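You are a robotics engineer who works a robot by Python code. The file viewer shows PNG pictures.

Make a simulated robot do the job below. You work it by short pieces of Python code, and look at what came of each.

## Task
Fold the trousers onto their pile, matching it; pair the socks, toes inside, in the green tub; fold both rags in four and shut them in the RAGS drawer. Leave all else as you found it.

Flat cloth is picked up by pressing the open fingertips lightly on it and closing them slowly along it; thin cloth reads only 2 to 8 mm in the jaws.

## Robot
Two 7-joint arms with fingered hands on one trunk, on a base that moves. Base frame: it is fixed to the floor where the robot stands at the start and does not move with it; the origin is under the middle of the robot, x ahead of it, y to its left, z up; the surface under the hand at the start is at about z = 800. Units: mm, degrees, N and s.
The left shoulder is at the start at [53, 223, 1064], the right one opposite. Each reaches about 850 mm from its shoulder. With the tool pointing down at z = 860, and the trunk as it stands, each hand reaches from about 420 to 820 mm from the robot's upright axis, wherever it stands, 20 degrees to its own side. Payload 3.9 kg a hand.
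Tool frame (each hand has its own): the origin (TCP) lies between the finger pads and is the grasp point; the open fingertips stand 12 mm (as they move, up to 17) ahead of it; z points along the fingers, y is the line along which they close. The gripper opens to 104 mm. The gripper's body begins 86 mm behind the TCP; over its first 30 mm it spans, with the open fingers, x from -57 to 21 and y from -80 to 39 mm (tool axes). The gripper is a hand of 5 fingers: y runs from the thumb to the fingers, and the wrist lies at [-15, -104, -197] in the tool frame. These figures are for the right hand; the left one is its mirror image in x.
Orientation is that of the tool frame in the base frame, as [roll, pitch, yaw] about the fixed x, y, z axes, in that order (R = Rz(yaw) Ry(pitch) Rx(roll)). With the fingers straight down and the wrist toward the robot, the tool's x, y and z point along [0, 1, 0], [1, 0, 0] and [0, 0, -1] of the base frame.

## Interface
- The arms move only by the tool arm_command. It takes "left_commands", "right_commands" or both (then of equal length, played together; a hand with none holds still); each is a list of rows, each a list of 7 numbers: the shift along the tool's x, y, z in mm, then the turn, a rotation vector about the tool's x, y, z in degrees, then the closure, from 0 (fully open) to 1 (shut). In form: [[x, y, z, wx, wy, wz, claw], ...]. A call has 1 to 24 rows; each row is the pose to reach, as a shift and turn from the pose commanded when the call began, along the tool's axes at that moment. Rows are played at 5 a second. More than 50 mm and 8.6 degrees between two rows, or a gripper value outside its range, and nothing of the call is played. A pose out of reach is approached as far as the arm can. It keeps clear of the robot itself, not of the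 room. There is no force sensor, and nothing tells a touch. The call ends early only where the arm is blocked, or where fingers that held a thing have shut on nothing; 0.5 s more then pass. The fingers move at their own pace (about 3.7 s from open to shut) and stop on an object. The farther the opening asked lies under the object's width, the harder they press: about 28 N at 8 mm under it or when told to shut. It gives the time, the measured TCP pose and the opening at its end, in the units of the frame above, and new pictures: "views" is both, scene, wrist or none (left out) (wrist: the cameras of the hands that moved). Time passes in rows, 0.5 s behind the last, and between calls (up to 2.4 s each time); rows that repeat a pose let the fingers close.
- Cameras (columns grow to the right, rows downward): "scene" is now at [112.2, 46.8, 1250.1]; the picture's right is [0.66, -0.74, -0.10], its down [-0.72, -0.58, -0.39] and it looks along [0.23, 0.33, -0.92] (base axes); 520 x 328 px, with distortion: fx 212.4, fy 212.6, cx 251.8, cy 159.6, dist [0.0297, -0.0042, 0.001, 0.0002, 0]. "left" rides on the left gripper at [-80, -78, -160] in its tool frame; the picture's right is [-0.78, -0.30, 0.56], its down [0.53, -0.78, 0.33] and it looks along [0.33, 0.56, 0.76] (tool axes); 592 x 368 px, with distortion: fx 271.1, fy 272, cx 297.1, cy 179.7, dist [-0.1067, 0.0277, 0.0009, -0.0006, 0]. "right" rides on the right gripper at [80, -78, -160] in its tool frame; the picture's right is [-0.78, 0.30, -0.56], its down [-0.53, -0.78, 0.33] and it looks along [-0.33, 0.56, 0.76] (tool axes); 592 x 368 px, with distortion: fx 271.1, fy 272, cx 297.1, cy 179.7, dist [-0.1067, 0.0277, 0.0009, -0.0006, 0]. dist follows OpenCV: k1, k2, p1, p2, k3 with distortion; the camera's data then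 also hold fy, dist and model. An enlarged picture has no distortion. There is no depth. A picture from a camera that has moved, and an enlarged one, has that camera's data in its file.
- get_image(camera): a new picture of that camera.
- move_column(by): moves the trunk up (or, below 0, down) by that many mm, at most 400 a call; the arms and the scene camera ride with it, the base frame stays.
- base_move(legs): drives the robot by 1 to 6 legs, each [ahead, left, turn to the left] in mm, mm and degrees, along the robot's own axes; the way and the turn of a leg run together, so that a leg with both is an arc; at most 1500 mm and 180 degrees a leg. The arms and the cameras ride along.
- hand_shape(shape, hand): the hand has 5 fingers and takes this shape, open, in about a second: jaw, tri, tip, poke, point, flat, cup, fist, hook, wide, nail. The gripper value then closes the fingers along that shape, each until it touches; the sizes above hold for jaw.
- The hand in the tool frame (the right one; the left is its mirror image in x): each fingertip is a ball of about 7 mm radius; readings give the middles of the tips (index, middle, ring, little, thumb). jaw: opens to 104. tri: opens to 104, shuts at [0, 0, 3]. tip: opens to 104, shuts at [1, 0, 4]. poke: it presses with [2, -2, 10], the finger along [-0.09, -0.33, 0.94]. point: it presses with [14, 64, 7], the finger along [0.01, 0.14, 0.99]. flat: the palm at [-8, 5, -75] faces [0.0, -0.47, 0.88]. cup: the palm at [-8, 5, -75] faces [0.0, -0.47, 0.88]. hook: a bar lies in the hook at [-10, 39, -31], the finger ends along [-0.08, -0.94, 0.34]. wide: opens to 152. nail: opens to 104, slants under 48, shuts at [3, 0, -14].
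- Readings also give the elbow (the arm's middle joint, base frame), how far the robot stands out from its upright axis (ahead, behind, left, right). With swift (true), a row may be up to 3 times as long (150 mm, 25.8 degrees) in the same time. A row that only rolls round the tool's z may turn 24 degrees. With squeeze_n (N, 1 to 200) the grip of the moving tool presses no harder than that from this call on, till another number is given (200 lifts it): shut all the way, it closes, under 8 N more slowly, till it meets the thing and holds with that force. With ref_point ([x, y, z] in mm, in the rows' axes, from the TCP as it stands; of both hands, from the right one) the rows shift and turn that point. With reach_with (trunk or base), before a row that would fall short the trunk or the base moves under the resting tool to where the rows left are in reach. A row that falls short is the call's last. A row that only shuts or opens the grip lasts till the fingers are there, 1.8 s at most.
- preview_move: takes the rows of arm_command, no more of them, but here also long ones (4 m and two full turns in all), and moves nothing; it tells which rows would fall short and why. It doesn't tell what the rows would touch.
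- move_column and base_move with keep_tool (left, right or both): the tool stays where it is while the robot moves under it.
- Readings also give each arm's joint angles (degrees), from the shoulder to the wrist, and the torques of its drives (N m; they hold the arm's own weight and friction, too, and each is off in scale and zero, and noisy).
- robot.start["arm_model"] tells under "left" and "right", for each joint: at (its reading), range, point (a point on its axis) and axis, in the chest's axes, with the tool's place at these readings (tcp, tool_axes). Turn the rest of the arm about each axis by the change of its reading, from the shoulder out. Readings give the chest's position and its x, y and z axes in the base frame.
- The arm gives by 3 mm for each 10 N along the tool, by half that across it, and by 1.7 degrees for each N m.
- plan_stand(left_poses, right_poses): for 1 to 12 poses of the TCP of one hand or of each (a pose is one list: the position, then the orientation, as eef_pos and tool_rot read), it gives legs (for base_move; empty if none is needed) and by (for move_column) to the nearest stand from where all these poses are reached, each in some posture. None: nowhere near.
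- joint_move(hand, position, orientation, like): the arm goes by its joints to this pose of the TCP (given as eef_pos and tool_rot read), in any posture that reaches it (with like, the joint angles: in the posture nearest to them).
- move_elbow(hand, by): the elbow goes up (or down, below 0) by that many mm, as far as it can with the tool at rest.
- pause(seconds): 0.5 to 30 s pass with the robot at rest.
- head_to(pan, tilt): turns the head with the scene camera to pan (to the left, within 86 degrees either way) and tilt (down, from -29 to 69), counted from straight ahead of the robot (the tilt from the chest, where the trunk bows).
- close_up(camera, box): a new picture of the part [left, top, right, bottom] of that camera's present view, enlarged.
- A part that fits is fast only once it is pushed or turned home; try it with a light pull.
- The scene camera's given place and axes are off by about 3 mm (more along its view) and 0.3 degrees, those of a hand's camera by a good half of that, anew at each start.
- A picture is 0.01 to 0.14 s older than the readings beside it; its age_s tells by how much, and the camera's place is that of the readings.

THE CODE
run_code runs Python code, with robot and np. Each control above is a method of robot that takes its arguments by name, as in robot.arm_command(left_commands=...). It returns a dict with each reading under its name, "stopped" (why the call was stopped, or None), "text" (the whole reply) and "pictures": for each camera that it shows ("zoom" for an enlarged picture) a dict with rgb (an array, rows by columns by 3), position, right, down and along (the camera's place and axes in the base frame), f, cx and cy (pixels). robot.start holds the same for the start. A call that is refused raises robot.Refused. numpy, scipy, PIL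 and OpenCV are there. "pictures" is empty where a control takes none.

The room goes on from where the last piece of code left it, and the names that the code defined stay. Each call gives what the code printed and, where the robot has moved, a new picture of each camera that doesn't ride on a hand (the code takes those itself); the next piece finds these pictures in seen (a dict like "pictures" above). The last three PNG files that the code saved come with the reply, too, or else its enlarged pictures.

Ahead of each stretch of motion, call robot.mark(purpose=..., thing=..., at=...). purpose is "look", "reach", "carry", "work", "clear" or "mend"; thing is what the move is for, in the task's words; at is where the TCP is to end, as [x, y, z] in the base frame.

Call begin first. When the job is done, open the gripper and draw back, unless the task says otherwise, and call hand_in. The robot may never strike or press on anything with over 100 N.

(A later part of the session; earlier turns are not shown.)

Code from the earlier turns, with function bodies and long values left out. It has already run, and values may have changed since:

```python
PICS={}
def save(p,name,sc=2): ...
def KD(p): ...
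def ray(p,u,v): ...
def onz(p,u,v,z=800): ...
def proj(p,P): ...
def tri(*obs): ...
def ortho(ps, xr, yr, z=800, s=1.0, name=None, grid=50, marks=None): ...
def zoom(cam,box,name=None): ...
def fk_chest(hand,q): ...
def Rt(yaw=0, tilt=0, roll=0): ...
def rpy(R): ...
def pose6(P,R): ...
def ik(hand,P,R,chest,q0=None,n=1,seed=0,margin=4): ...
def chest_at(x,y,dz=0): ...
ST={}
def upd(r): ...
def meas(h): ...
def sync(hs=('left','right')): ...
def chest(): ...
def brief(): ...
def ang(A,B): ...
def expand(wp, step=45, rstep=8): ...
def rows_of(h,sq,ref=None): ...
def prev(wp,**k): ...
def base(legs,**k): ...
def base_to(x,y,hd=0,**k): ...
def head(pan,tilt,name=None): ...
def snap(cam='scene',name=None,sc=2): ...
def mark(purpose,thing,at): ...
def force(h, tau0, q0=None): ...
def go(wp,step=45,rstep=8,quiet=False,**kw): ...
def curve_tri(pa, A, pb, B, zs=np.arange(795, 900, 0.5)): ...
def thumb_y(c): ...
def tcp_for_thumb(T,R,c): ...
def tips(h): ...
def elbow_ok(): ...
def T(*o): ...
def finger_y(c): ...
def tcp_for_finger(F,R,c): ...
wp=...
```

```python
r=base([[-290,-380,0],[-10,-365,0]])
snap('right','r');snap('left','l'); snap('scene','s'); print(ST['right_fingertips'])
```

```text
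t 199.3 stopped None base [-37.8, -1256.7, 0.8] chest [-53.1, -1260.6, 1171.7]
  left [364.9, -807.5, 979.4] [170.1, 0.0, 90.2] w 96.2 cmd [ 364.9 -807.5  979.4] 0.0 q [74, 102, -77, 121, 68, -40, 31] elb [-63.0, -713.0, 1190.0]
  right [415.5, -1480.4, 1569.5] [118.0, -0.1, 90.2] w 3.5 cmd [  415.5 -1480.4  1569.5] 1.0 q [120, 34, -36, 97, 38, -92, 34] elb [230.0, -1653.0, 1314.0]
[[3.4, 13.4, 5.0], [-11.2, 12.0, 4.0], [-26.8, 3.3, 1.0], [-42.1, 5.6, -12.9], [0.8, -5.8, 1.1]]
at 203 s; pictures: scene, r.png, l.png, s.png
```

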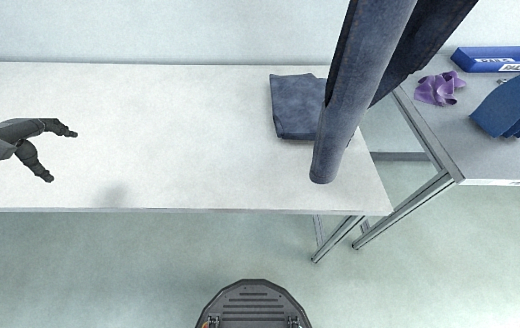

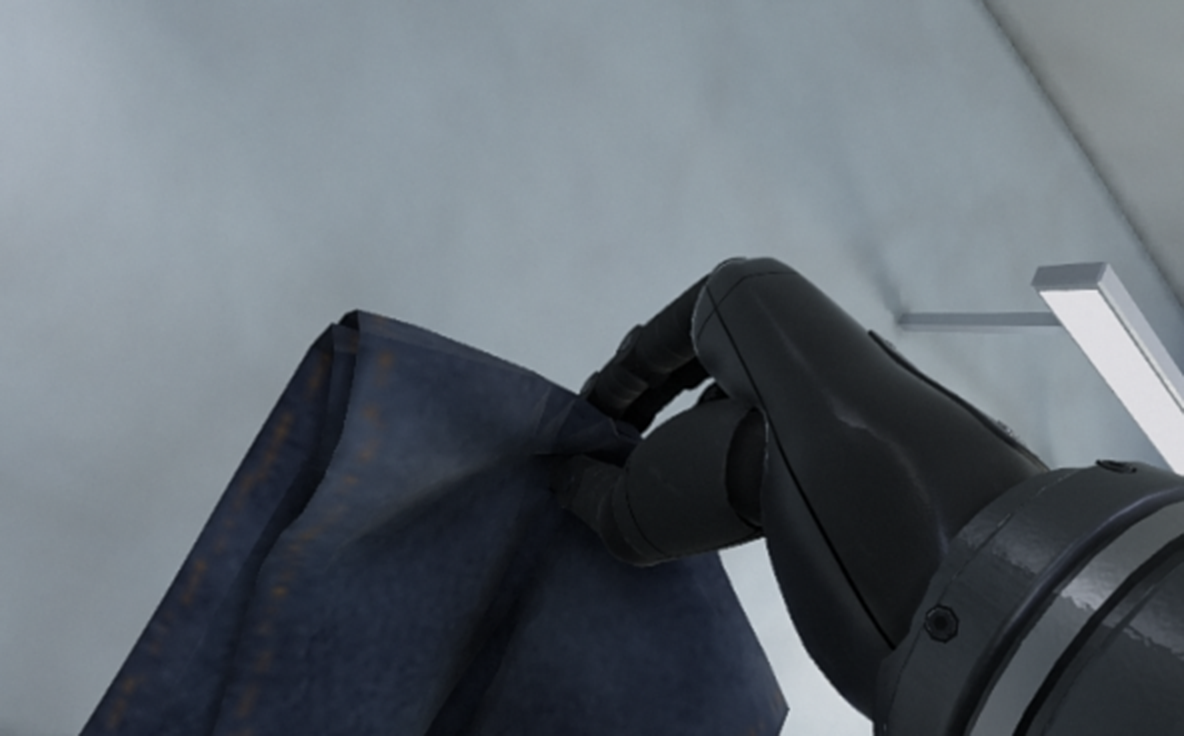

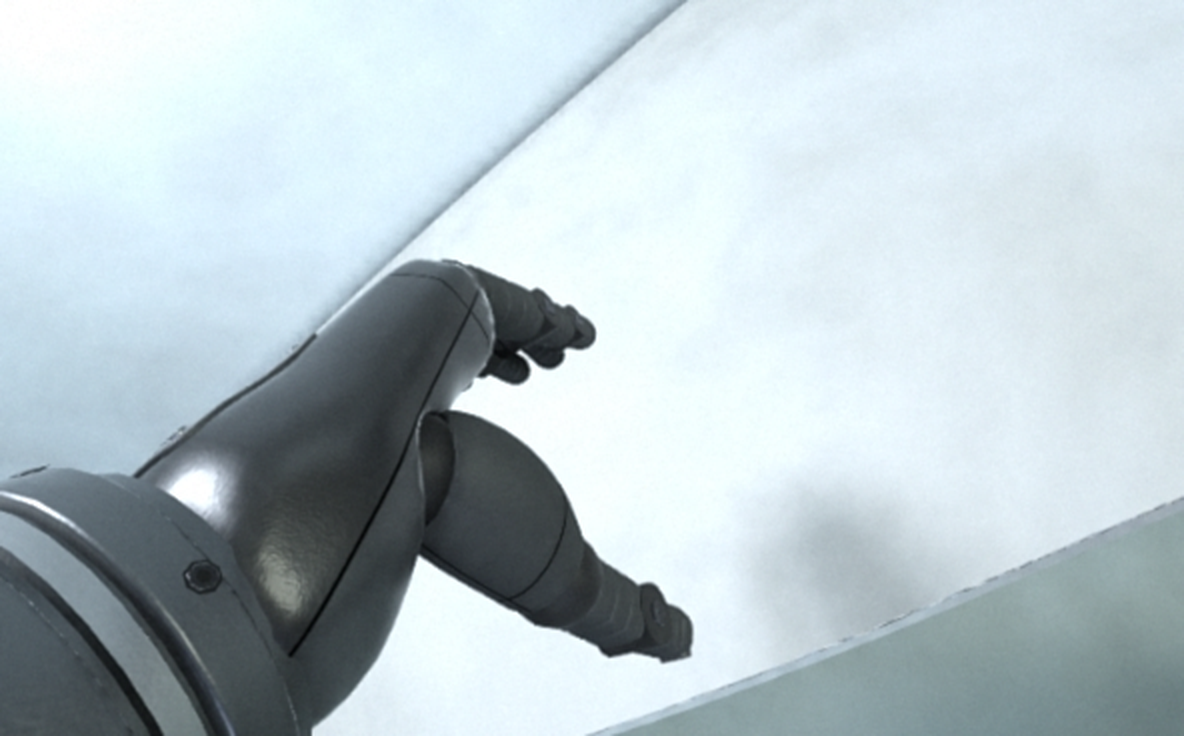

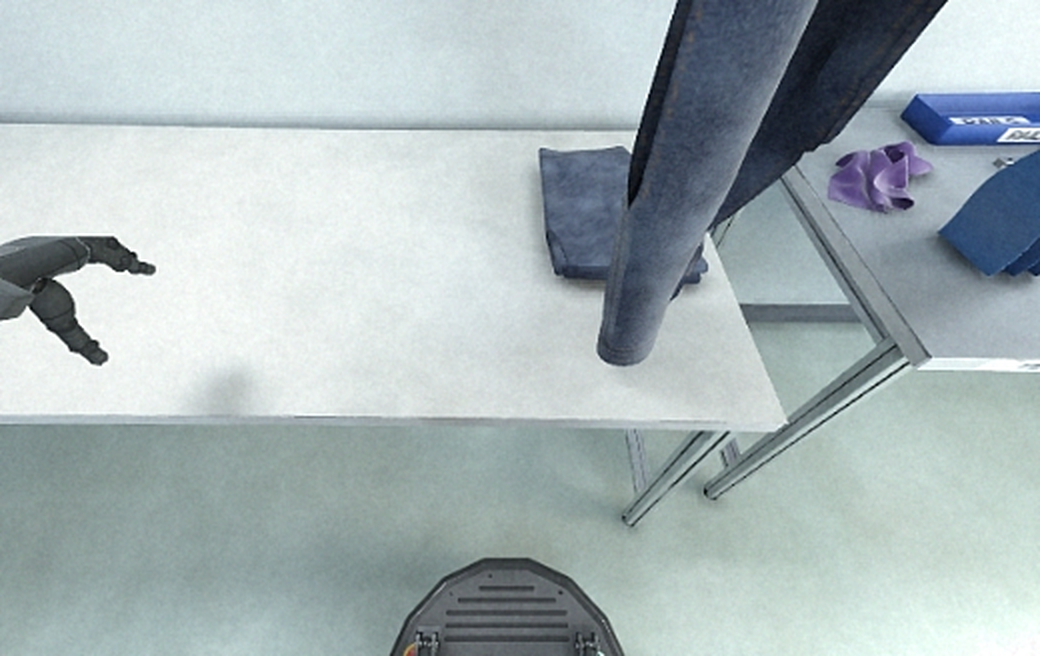

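```python
zp=zoom('scene',[255,60,375,190],'zp'); ortho([PICS['s'],zp],(250,1050),(-1750,-1200),z=852,s=1.0,name='o',grid=50)
print('table edge',onz(PICS['s'],250,208.5,800),onz(PICS['s'],391,213,800),'leg',onz(PICS['s'],314,261,0))
mark('look','hanging trousers',meas('right')[0])
p=head(-25,15,'s2'); save(p,'s2')
```

```text
table edge [  316.30135937 -1250.28146087   800.        ] [  309.68201217 -1649.48774394   800.        ] leg [  357.3253364  -1624.70557052     0.        ]
at 208 s; pictures: scene, zp.png, o.png, s2.png
```

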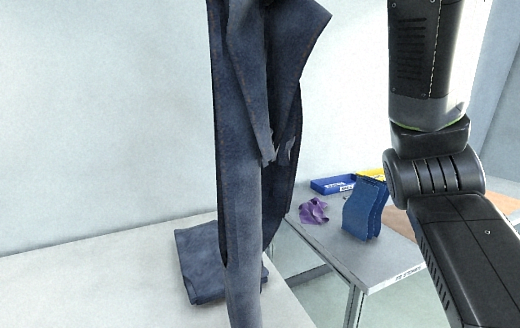

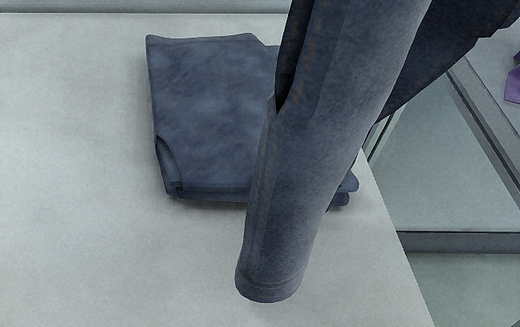

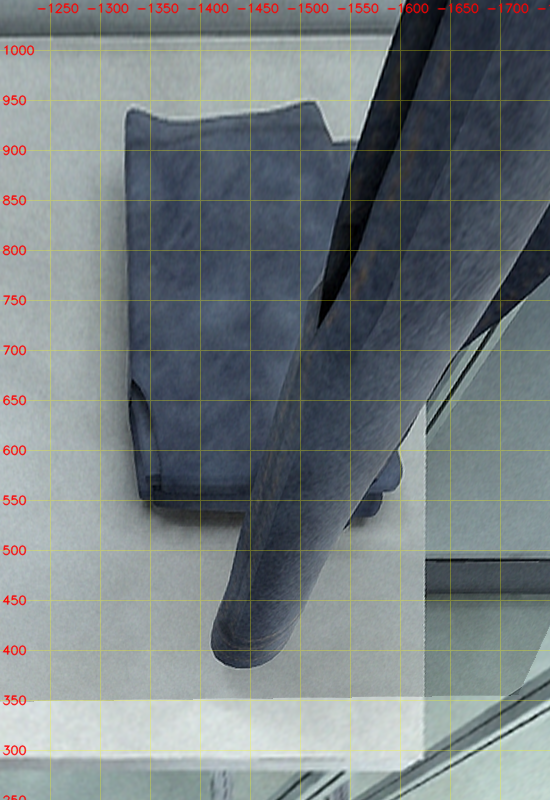

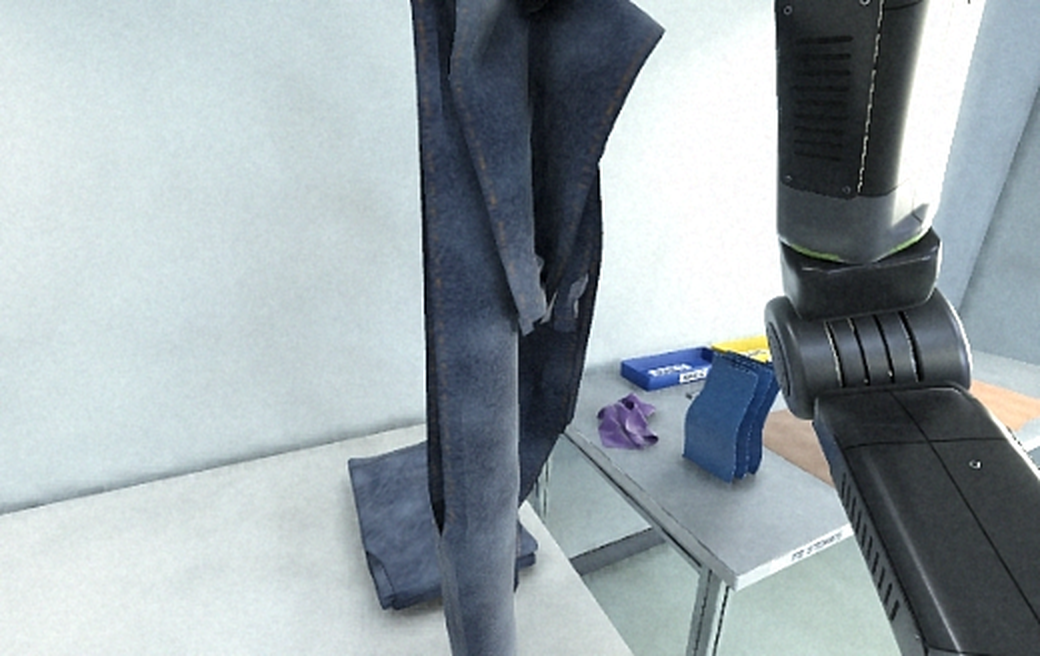

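```python
mark('carry','trousers onto their pile',[915,-1478,880])
base([[-175,0,0]])
head(-20,42)
wp=[{'right':([205,-1478,1540],Rt(0,56))},{'right':([205,-1478,1300],Rt(0,28))},{'right':([240,-1478,1080],Rt(0,3))}]
r=prev(wp)
if 'every row' in r['text']: go(wp,step=35,squeeze_n=200)
snap('scene','s'); snap('right','r');
```

```text
t 210.8 stopped None base [-210.4, -1260.5, 0.7] chest [-228.5, -1261.9, 1171.7]
  left [189.5, -808.6, 979.3] [170.0, 0.1, 90.2] w 96.2 cmd [ 189.5 -808.6  979.3] 0.0 q [74, 102, -77, 121, 68, -40, 30] elb [-237.1, -715.0, 1190.0]
  right [239.5, -1481.6, 1570.2] [117.9, -0.1, 90.3] w 3.5 cmd [  239.5 -1481.6  1570.2] 1.0 q [120, 34, -36, 97, 38, -92, 34] elb [56.0, -1655.0, 1314.0]
13 rows: every row is in reach
right fingertips at the last pose, as now bent (base frame): [[255.0, -1475.0, 1075.0], [254.0, -1489.0, 1075.0], [245.0, -1505.0, 1078.0], [246.0, -1520.0, 1091.0], [235.0, -1477.0, 1078.0]]
t 217.2 stopped None base [-210.4, -1260.5, 0.7] chest [-227.0, -1262.2, 1170.9]
  left [190.8, -808.9, 979.0] [170.1, 0.1, 90.2] w 96.2 cmd [ 189.5 -808.6  979.3] 0.0 q [74, 102, -77, 121, 69, -41, 30] elb [-237.0, -715.0, 1189.0]
  right [241.3, -1478.3, 1078.6] [176.6, 0.1, 89.8] w 1.4 cmd [  240. -1478.  1080.] 1.0 q [89, 58, -65, 125, 64, -92, 62] elb [6.0, -1752.0, 1167.0]
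at 219 s; pictures: scene, s.png, r.png
```

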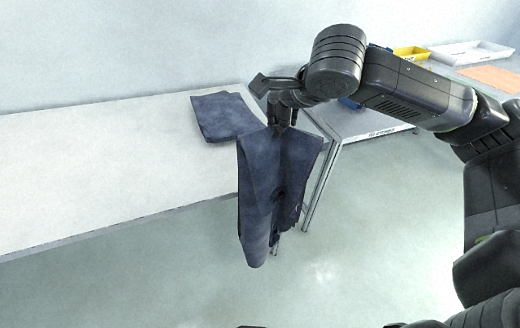

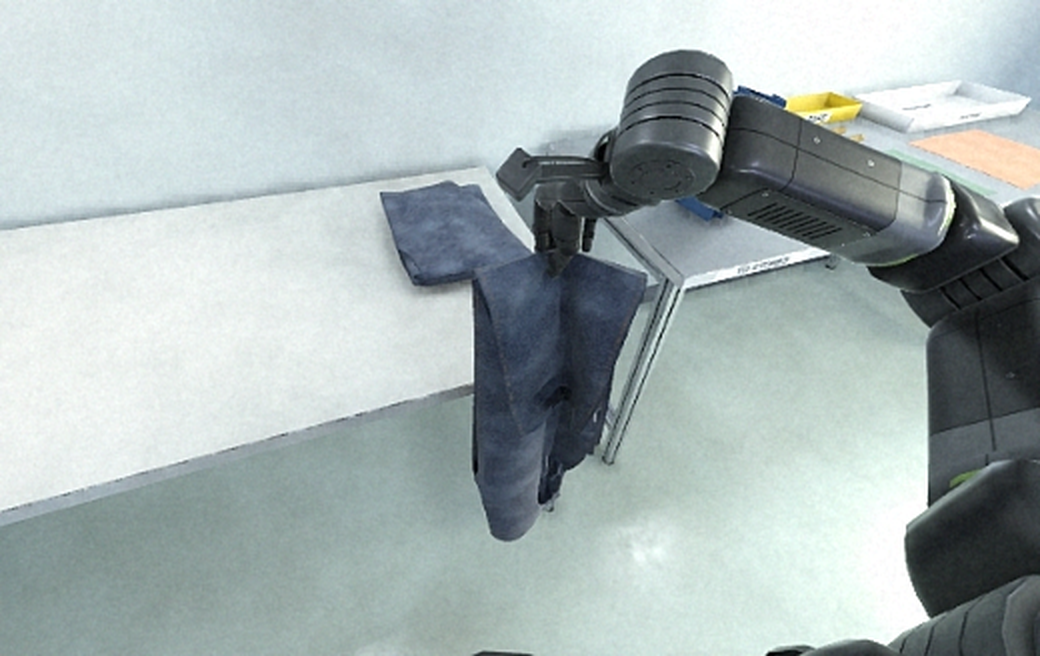

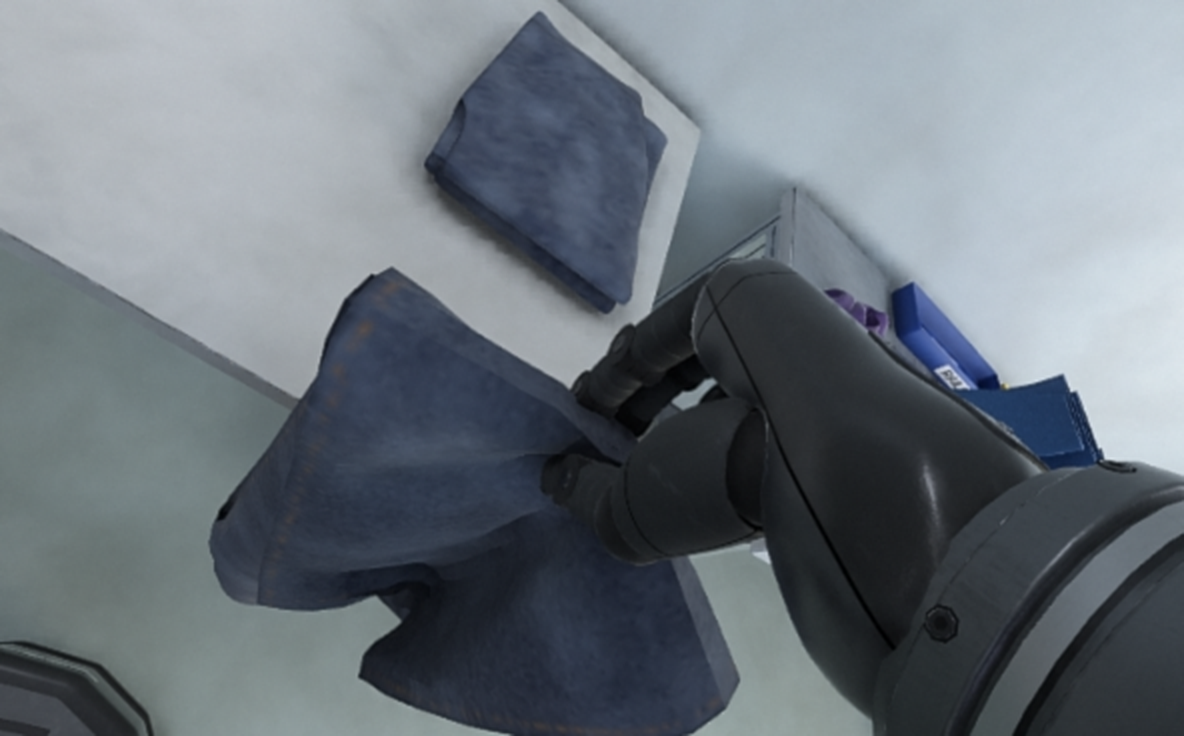

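```python
ortho(PICS['r'],(450,1050),(-1750,-1200),z=852,s=1.2,name='o',grid=50); PICS['pile_r']=PICS['r']
wp=[{'right':([290,-1478,960],Rt(0,-5))},{'right':([380,-1478,905],Rt(0,-15))},{'right':([440,-1478,900],Rt(0,-18))}]
r=prev(wp)
if 'every row' in r['text']: go(wp,step=30)
snap('scene','s'); snap('right','r');
```

```text
8 rows: every row is in reach
right fingertips at the last pose, as now bent (base frame): [[450.0, -1472.0, 891.0], [449.0, -1488.0, 891.0], [443.0, -1506.0, 898.0], [449.0, -1521.0, 909.0], [433.0, -1475.0, 900.0]]
t 225.6 stopped None base [-210.5, -1260.5, 0.7] chest [-226.7, -1260.8, 1172.0]
  left [191.2, -807.7, 978.1] [170.1, 0.1, 90.2] w 96.2 cmd [ 189.5 -808.6  979.3] 0.0 q [74, 102, -77, 121, 68, -40, 31] elb [-237.0, -715.0, 1190.0]
  right [441.2, -1477.2, 899.9] [-161.3, 0.0, 90.2] w 1.0 cmd [  440. -1478.   900.] 1.0 q [81, 24, -74, 48, 67, -75, 24] elb [119.0, -1596.1, 1117.0]
at 228 s; pictures: scene, o.png, s.png, r.png
```

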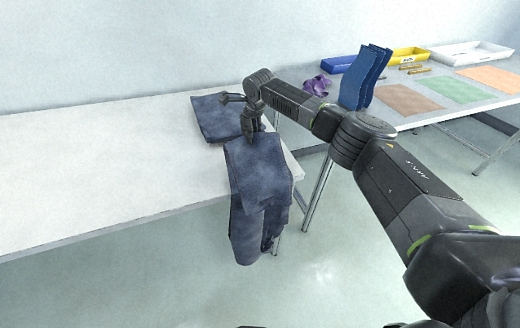

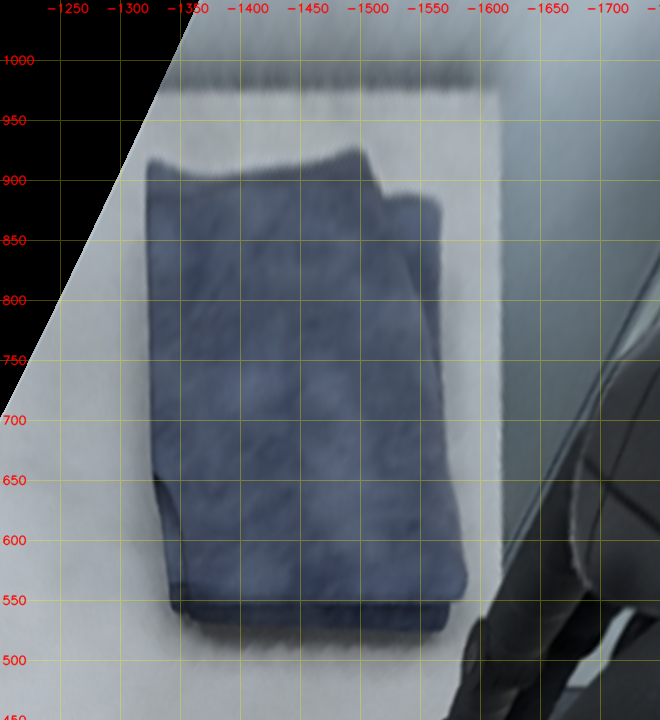

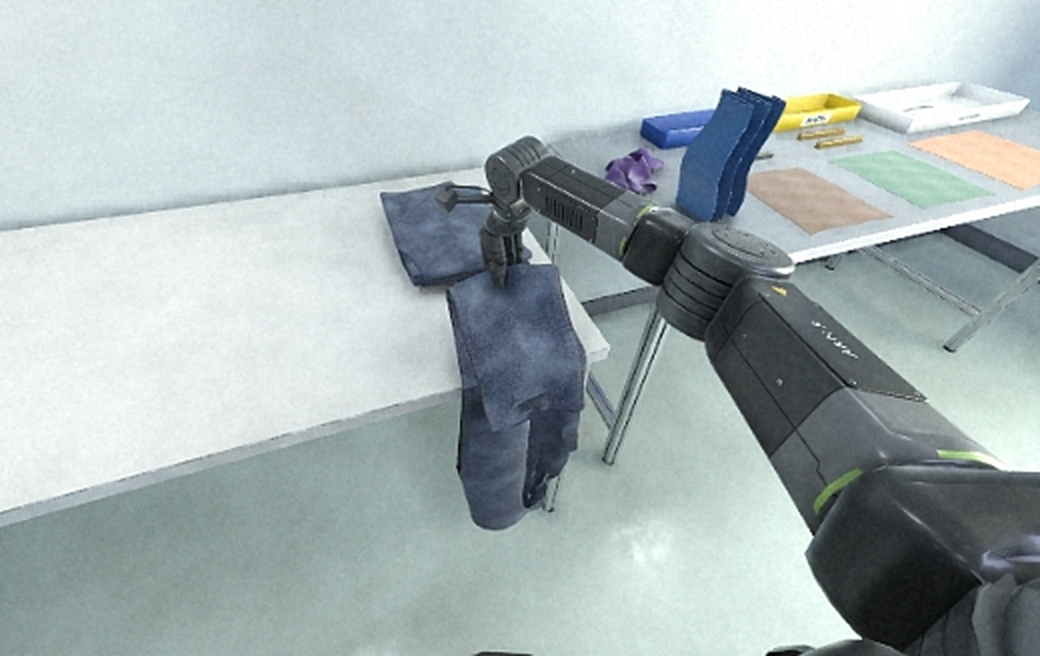

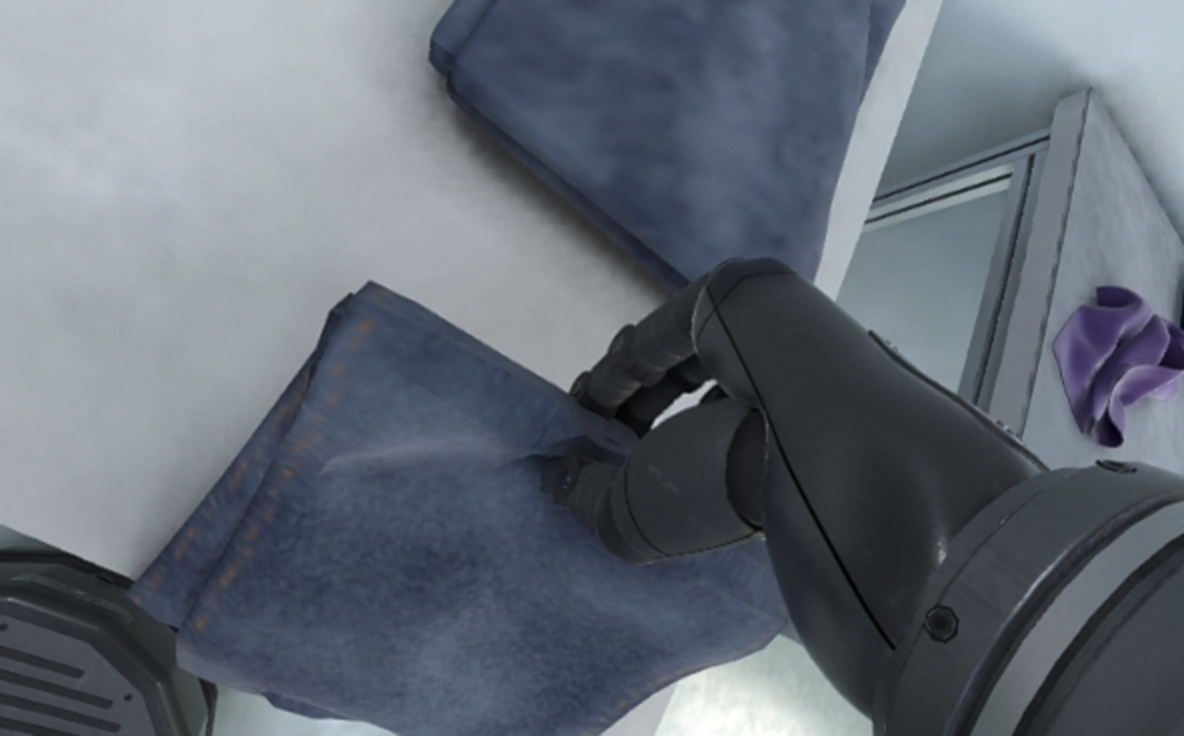

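```python
go([{'right':([445,-1470,912],),'n':2}],quiet=True)
base([[270,0,0]])
S=snap('scene','s'); snap('right','r'); ortho(S,(200,1050),(-1750,-1200),z=830,s=1.0,name='o',grid=50);
```

```text
t 234.7 stopped None base [60.9, -1257.6, 0.5] chest [44.3, -1258.0, 1172.0]
  left [463.1, -805.7, 978.2] [170.2, 0.1, 90.1] w 96.2 cmd [ 463.1 -805.7  978.2] 0.0 q [74, 102, -77, 121, 68, -40, 31] elb [35.0, -712.0, 1190.0]
  right [716.6, -1467.9, 912.1] [-161.5, 0.1, 90.0] w 1.0 cmd [  716.6 -1467.9   912.1] 1.0 q [82, 22, -73, 46, 67, -76, 24] elb [393.0, -1585.0, 1123.0]
at 237 s; pictures: scene, s.png, r.png, o.png
```

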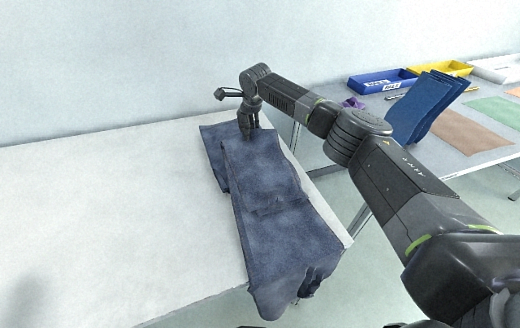

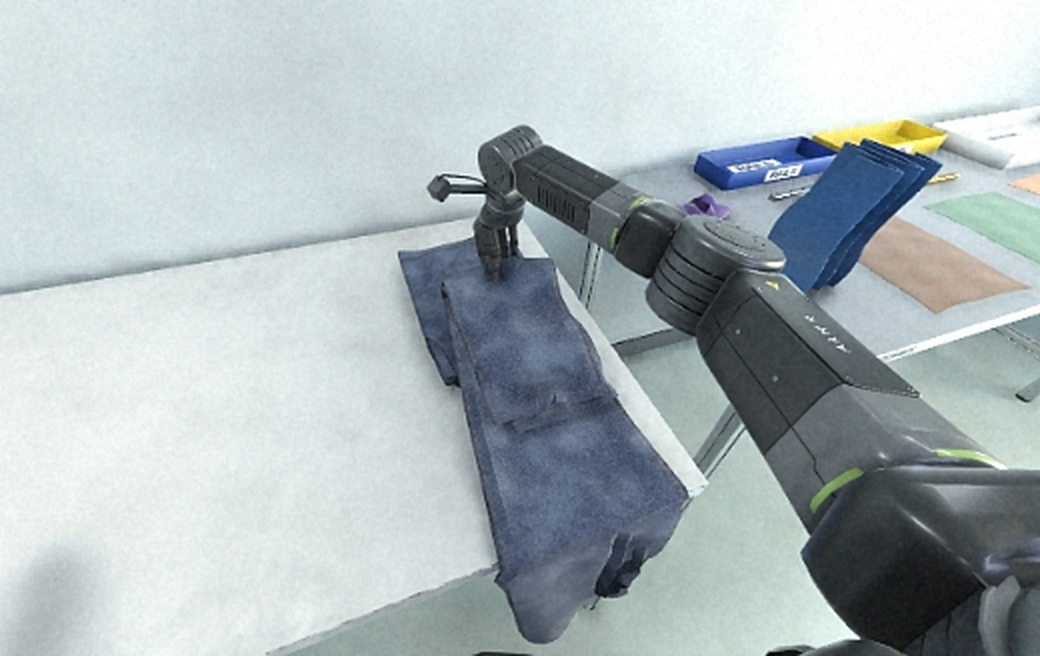

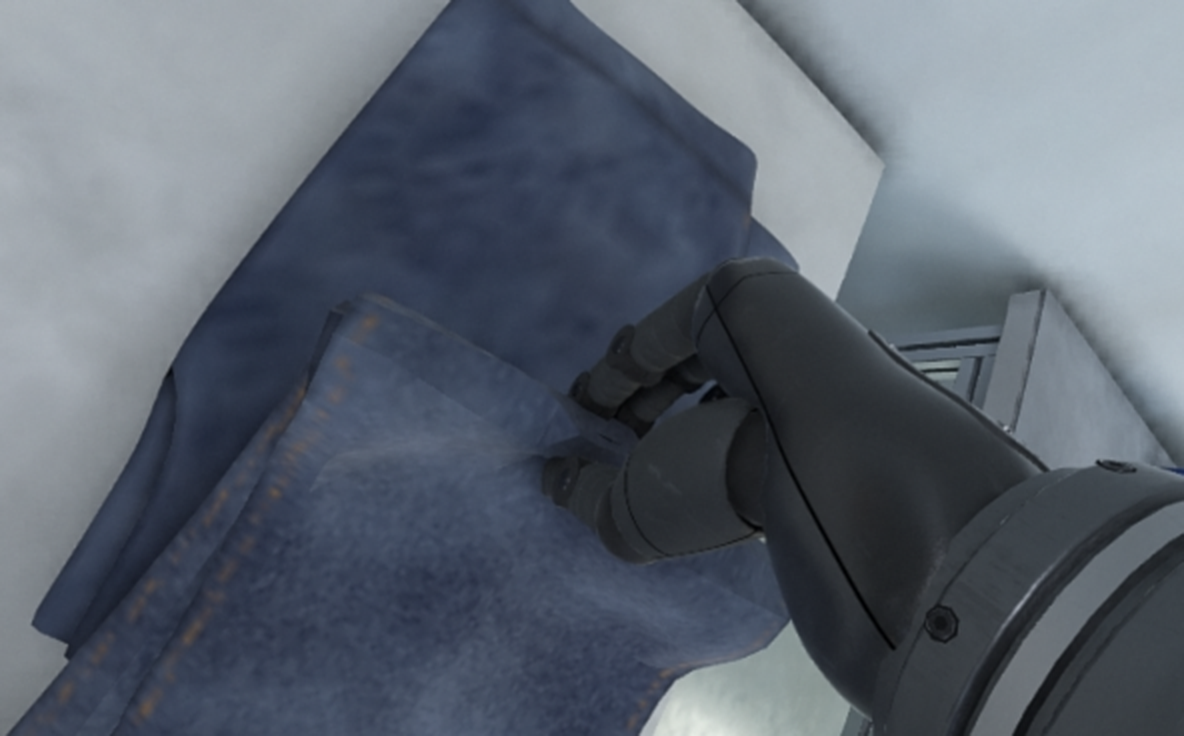

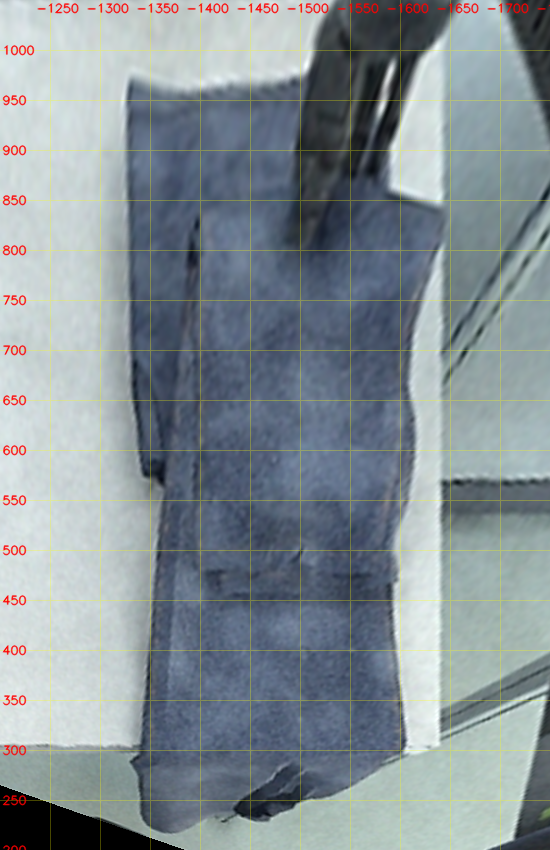

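```python
go([{'right':([740,-1455,908],Rt(0,-10)),'n':3}],quiet=True)
base([[150,0,0]])
wp=[{'right':([908,-1456,880],Rt(0,-10)),'n':3}]
r=prev(wp)
if 'every row' in r['text']: go(wp)
S=snap('scene','s'); snap('right','r'); ortho(S,(200,1050),(-1750,-1200),z=865,s=1.0,name='o',grid=50);
```

```text
t 242.8 stopped None base [214.5, -1256.4, 0.4] chest [193.7, -1256.4, 1172.0]
  left [612.5, -804.3, 978.8] [170.1, 0.1, 90.1] w 96.2 cmd [ 612.5 -804.3  978.8] 0.0 q [74, 102, -77, 121, 68, -40, 31] elb [185.0, -710.0, 1190.0]
  right [889.2, -1453.2, 910.1] [-169.6, -0.1, 90.3] w 1.0 cmd [  889.2 -1453.2   910.1] 1.0 q [81, 23, -73, 50, 62, -68, 28] elb [541.0, -1586.0, 1116.0]
3 rows: every row is in reach
right fingertips at the last pose, as now bent (base frame): [[918.0, -1450.0, 873.0], [916.0, -1467.0, 874.0], [910.0, -1484.0, 878.0], [914.0, -1498.0, 891.0], [900.0, -1453.0, 879.0]]
t 244.8 stopped None base [214.4, -1256.5, 0.4] chest [192.9, -1256.1, 1172.0]
  left [612.0, -804.2, 978.9] [170.1, 0.1, 90.1] w 96.2 cmd [ 612.5 -804.3  978.8] 0.0 q [74, 102, -77, 121, 68, -40, 31] elb [185.0, -710.0, 1190.0]
  right [905.6, -1455.6, 881.8] [-169.2, -0.2, 90.4] w 1.0 cmd [  908. -1456.   880.] 1.0 q [80, 17, -73, 38, 63, -64, 21] elb [549.0, -1555.0, 1108.0]
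at 247 s; pictures: scene, s.png, r.png, o.png
```

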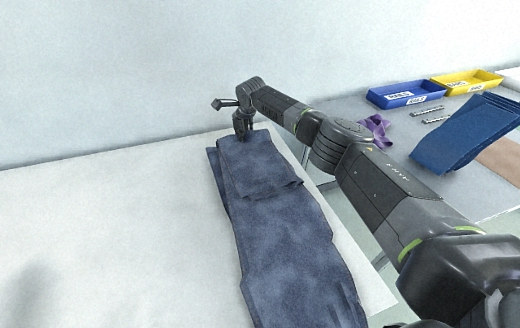

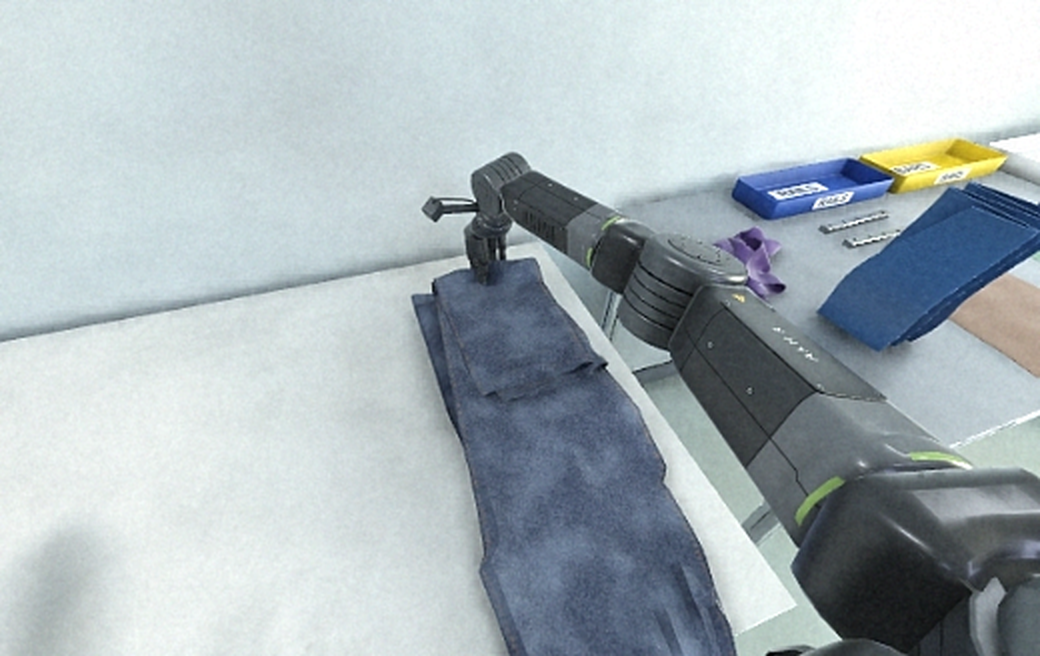

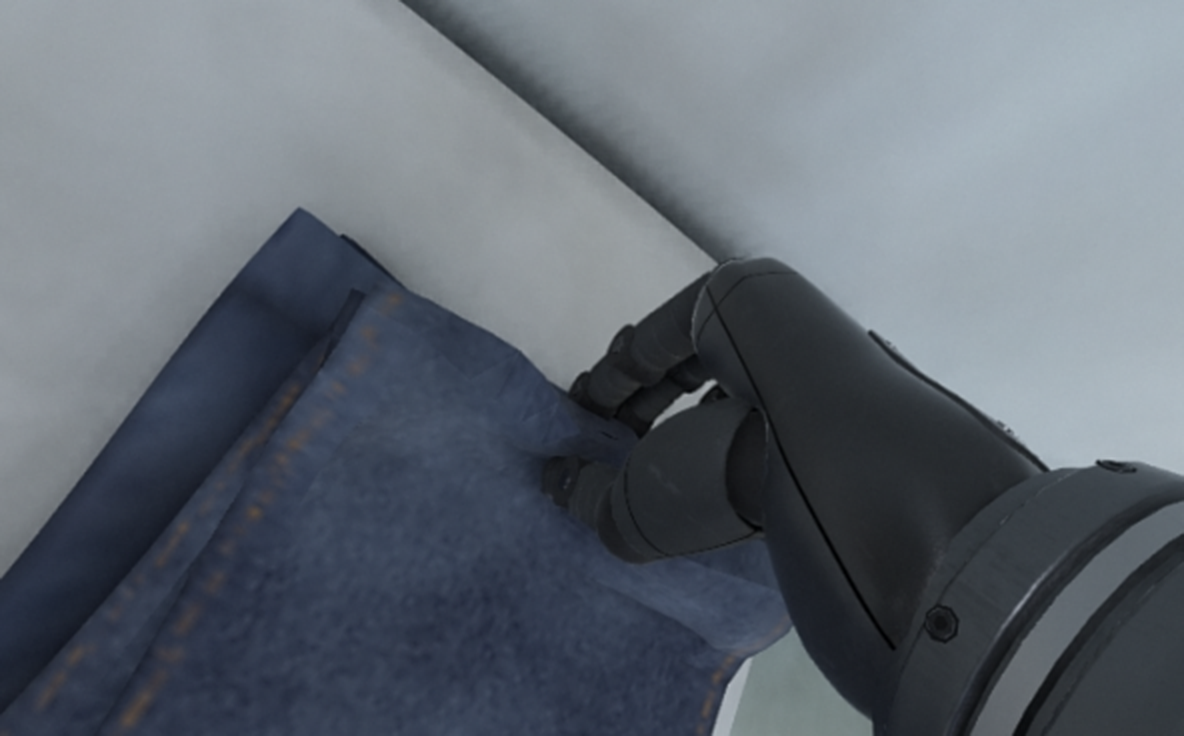

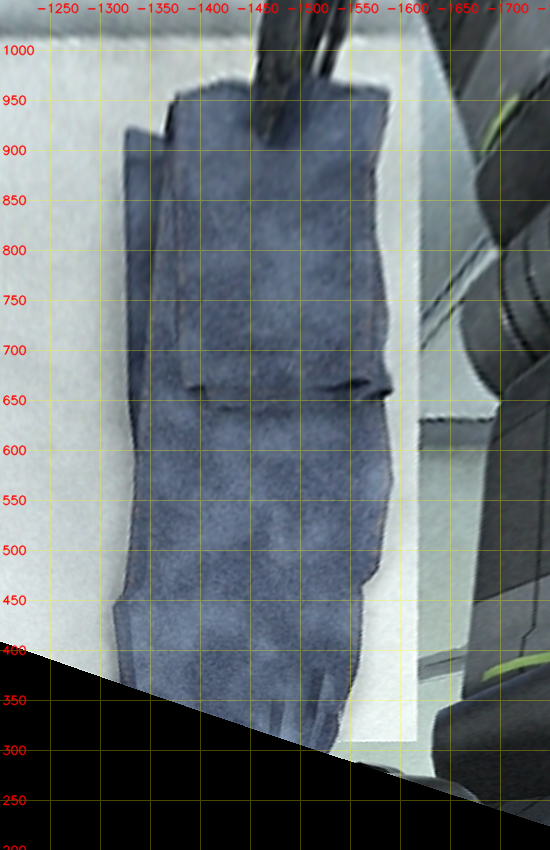

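```python
zp=zoom('scene',[195,115,315,205],'zp'); Rr=PICS['r']
print('pile corner',T((S,206,147.5),(Rr,150,104)),'F corner',T((S,217,141),(Rr,177,145)))
```

```text
pile corner ([937.8, -1328.0, 850.1], [1.2, 1.2]) F corner ([908.2, -1366.2, 895.2], [3.4, 3.4])
at 249 s; pictures: zp.png
```

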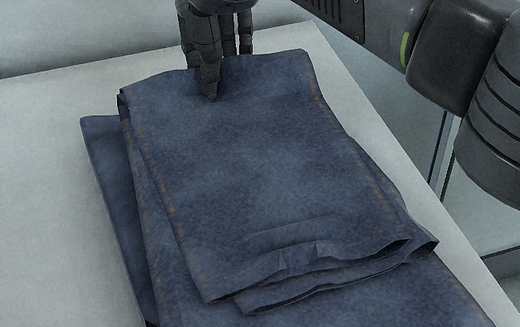

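```python
mark('clear','trousers',[850,-1470,990])
wp=[{'right':([912,-1456,876],None,1.0)},{'right':([925,-1456,882],Rt(0,-8),0.62),'n':2},{'right':([925,-1457,930],Rt(0,0),0.5),'n':2},{'right':([720,-1480,1010],Rt(0,10),0.3)}]
r=prev(wp)
if 'every row' in r['text']: go(wp)
mark('reach','trousers, waist',[230,-1480,790])
base([[-470,-60,0]])
p=head(-10,50); save(p,'s'); PICS['s']=p; zp=zoom('scene',[220,60,380,220],'zp'); snap('right','r');
```

```text
10 rows: every row is in reach
right fingertips at the last pose, as now bent (base frame): [[732.0, -1474.0, 1007.0], [731.0, -1491.0, 1006.0], [722.0, -1508.0, 1009.0], [722.0, -1522.0, 1022.0], [713.0, -1477.0, 1006.0]]
t 252.7 stopped None base [214.4, -1256.4, 0.4] chest [193.6, -1256.8, 1172.0]
  left [612.4, -804.3, 978.8] [170.1, 0.1, 90.1] w 96.2 cmd [ 612.5 -804.3  978.8] 0.0 q [74, 102, -77, 121, 68, -40, 31] elb [185.0, -710.0, 1190.0]
  right [719.3, -1480.3, 1009.7] [169.9, 0.0, 90.1] w 73.5 cmd [  720. -1480.  1010.] 0.3 q [78, 59, -70, 121, 46, -77, 62] elb [421.0, -1748.0, 1133.0]
t 256.5 stopped None base [-257.7, -1323.8, 0.4] chest [-279.0, -1320.8, 1172.0]
  left [140.7, -869.0, 979.3] [170.0, 0.1, 90.0] w 96.2 cmd [ 140.7 -869.   979.3] 0.0 q [74, 102, -77, 121, 68, -40, 31] elb [-286.0, -774.0, 1190.0]
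  right [246.7, -1545.1, 1010.2] [170.0, 0.0, 90.0] w 73.8 cmd [  246.7 -1545.1  1010.2] 0.3 q [78, 58, -70, 121, 47, -77, 62] elb [-51.0, -1812.0, 1133.0]
at 261 s; pictures: scene, s.png, zp.png, r.png
```

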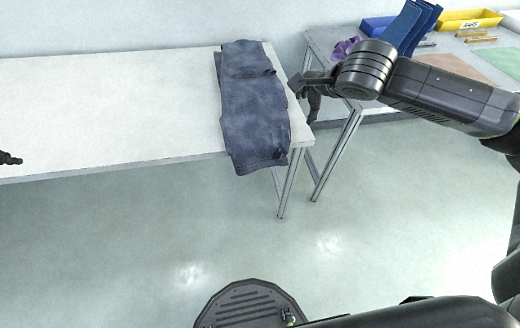

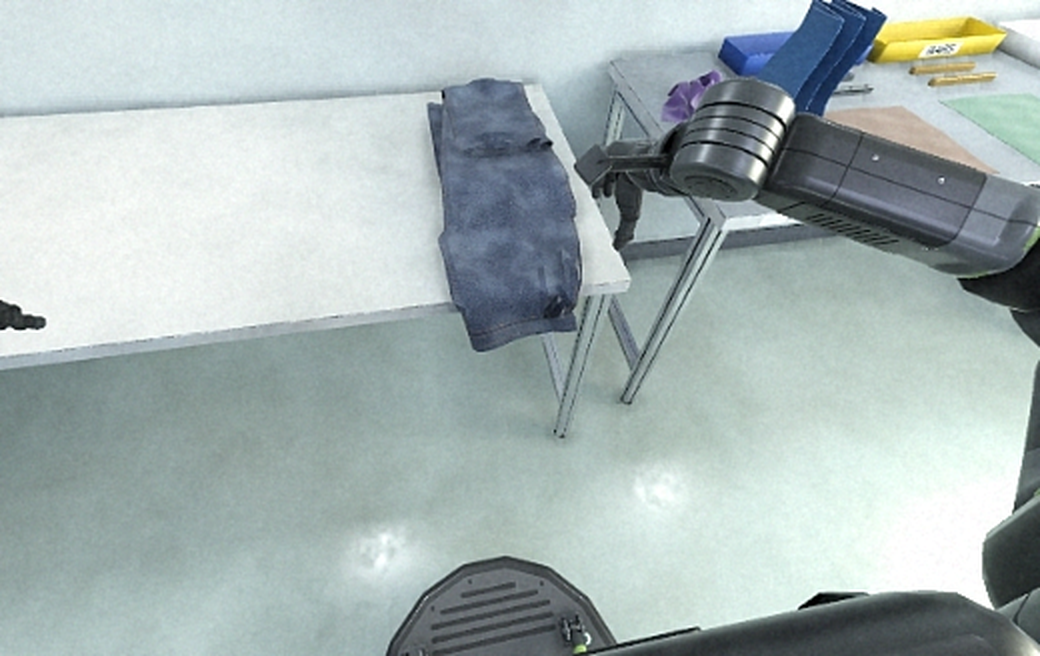

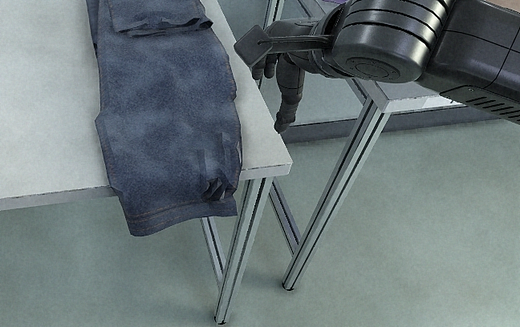

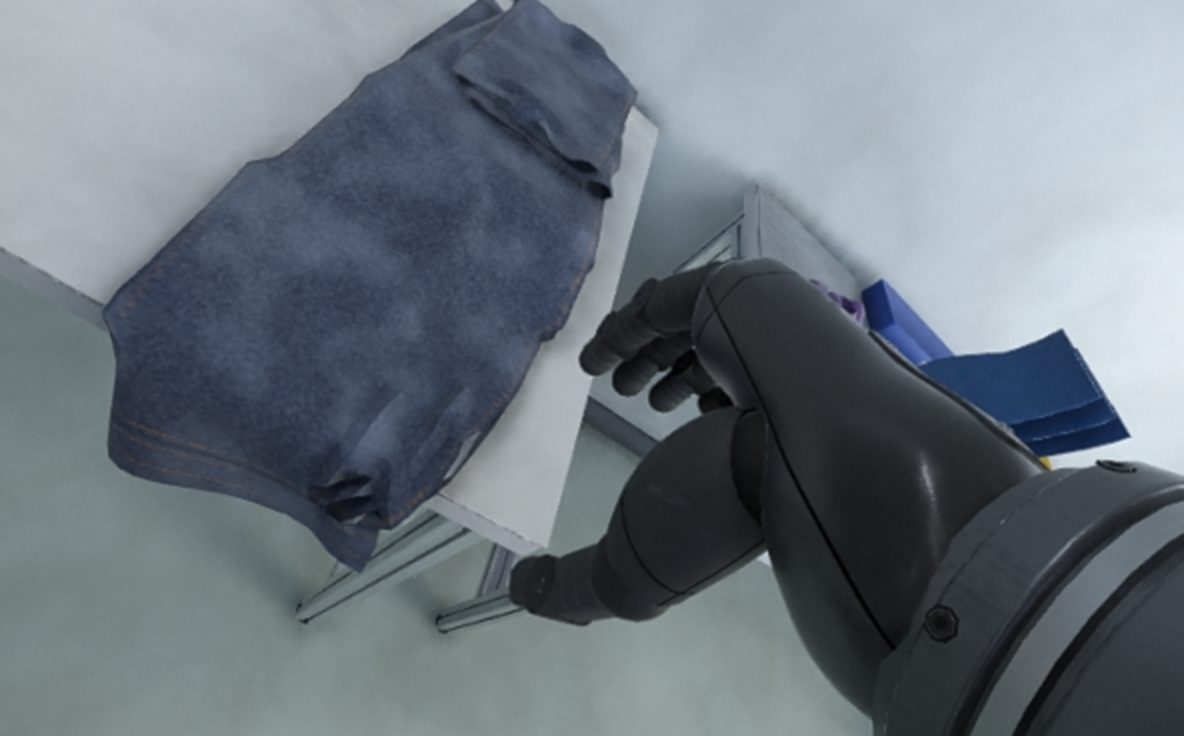

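```python
zp=zoom('scene',[220,130,310,190],'zp'); zr=zoom('right',[30,140,240,300],'zr'); Rr=PICS['r']
```

```text
at 263 s; pictures: zp.png, zr.png
```

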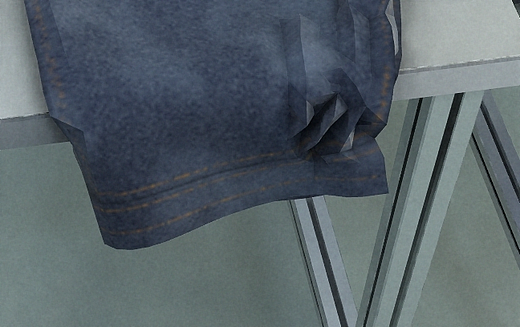

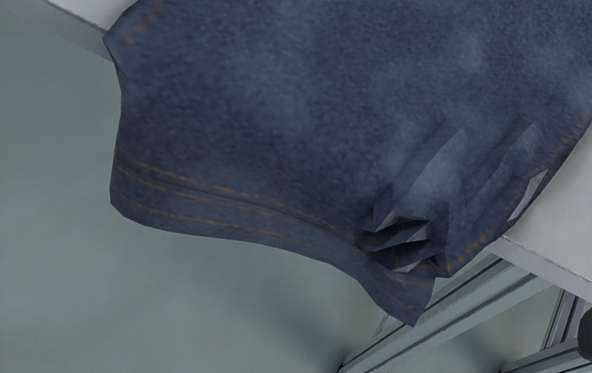

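```python
np.set_printoptions(suppress=True)
print('left corner',T((zp,104,244),(zr,111,203)),'right corner',T((zp,389,193),(zr,414,326)))
print('edge',curve_tri(zr,[(130,222),(180,234),(240,243),(300,255),(345,274),(380,306)],zp,[(104,244),(120,249),(140,247),(180,234),(230,213),(280,200),(330,194),(360,197),(389,193)],zs=np.arange(680,830,.5)))
print('side at table edge',T((zp,48,112),(zr,103,38)),'table edge',onz(zr,505,238,800),onz(zr,50,5,800))
print('band top right',T((zp,375,138),(zr,437,279)))
```

```text
left corner ([263.0, -1357.3, 716.2], [3.9, 3.9]) right corner ([254.6, -1543.3, 749.6], [2.8, 2.8])
edge [[  252.7 -1376.9   727.      0.1]
 [  256.7 -1400.5   728.5     0.1]
 [  265.1 -1428.6   728.5     0.2]
 [  273.4 -1460.4   726.      0.3]
 [  272.5 -1489.4   731.      0.1]
 [  259.2 -1516.7   746.      0.1]]
side at table edge ([299.7, -1329.5, 818.5], [1.7, 1.7]) table edge [  310.97798113 -1558.10087936   800.        ] [  309.47987531 -1297.39252706   800.        ]
band top right ([273.9, -1535.0, 786.0], [1.7, 1.7])
at 263 s; pictures: none, as the robot has not moved
```

```python
RW=Rt(0,82)
mark('reach','trousers, waist',tcp_for_thumb([300,-1430,705],RW,0))
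wp=[{'right':([215,-1490,900],Rt(0,40),0.1)},{'right':(tcp_for_thumb([195,-1432,700],RW,0),RW,0.0)}]
r=prev(wp)
if 'every row' in r['text']: go(wp)
snap('right','r'); print(tips('right')); zp=zoom('scene',[200,120,320,210],'zp')
```

```text
10 rows: every row is in reach
right fingertips at the last pose, as now bent (base frame): [[211.0, -1426.0, 801.0], [212.0, -1443.0, 802.0], [208.0, -1460.0, 803.0], [195.0, -1474.0, 806.0], [198.0, -1432.0, 715.0]]
t 267.6 stopped None base [-257.8, -1323.8, 0.4] chest [-278.9, -1319.7, 1171.5]
  left [140.8, -868.6, 979.1] [170.0, 0.1, 90.0] w 96.2 cmd [ 140.7 -869.   979.3] 0.0 q [74, 102, -77, 121, 68, -41, 31] elb [-286.0, -774.0, 1189.0]
  right [201.7, -1432.2, 758.7] [97.8, -0.2, 90.0] w 101.1 cmd [  200.4 -1432.    759.8] 0.0 q [30, 22, -95, 67, -88, -96, 135] elb [-91.0, -1647.0, 895.0]
[[  213.  -1426.2   814.1]
 [  214.1 -1443.2   816.4]
 [  210.3 -1460.4   817. ]
 [  192.5 -1474.7   814.1]
 [  196.  -1431.6   699.8]]
at 270 s; pictures: scene, r.png, zp.png
```

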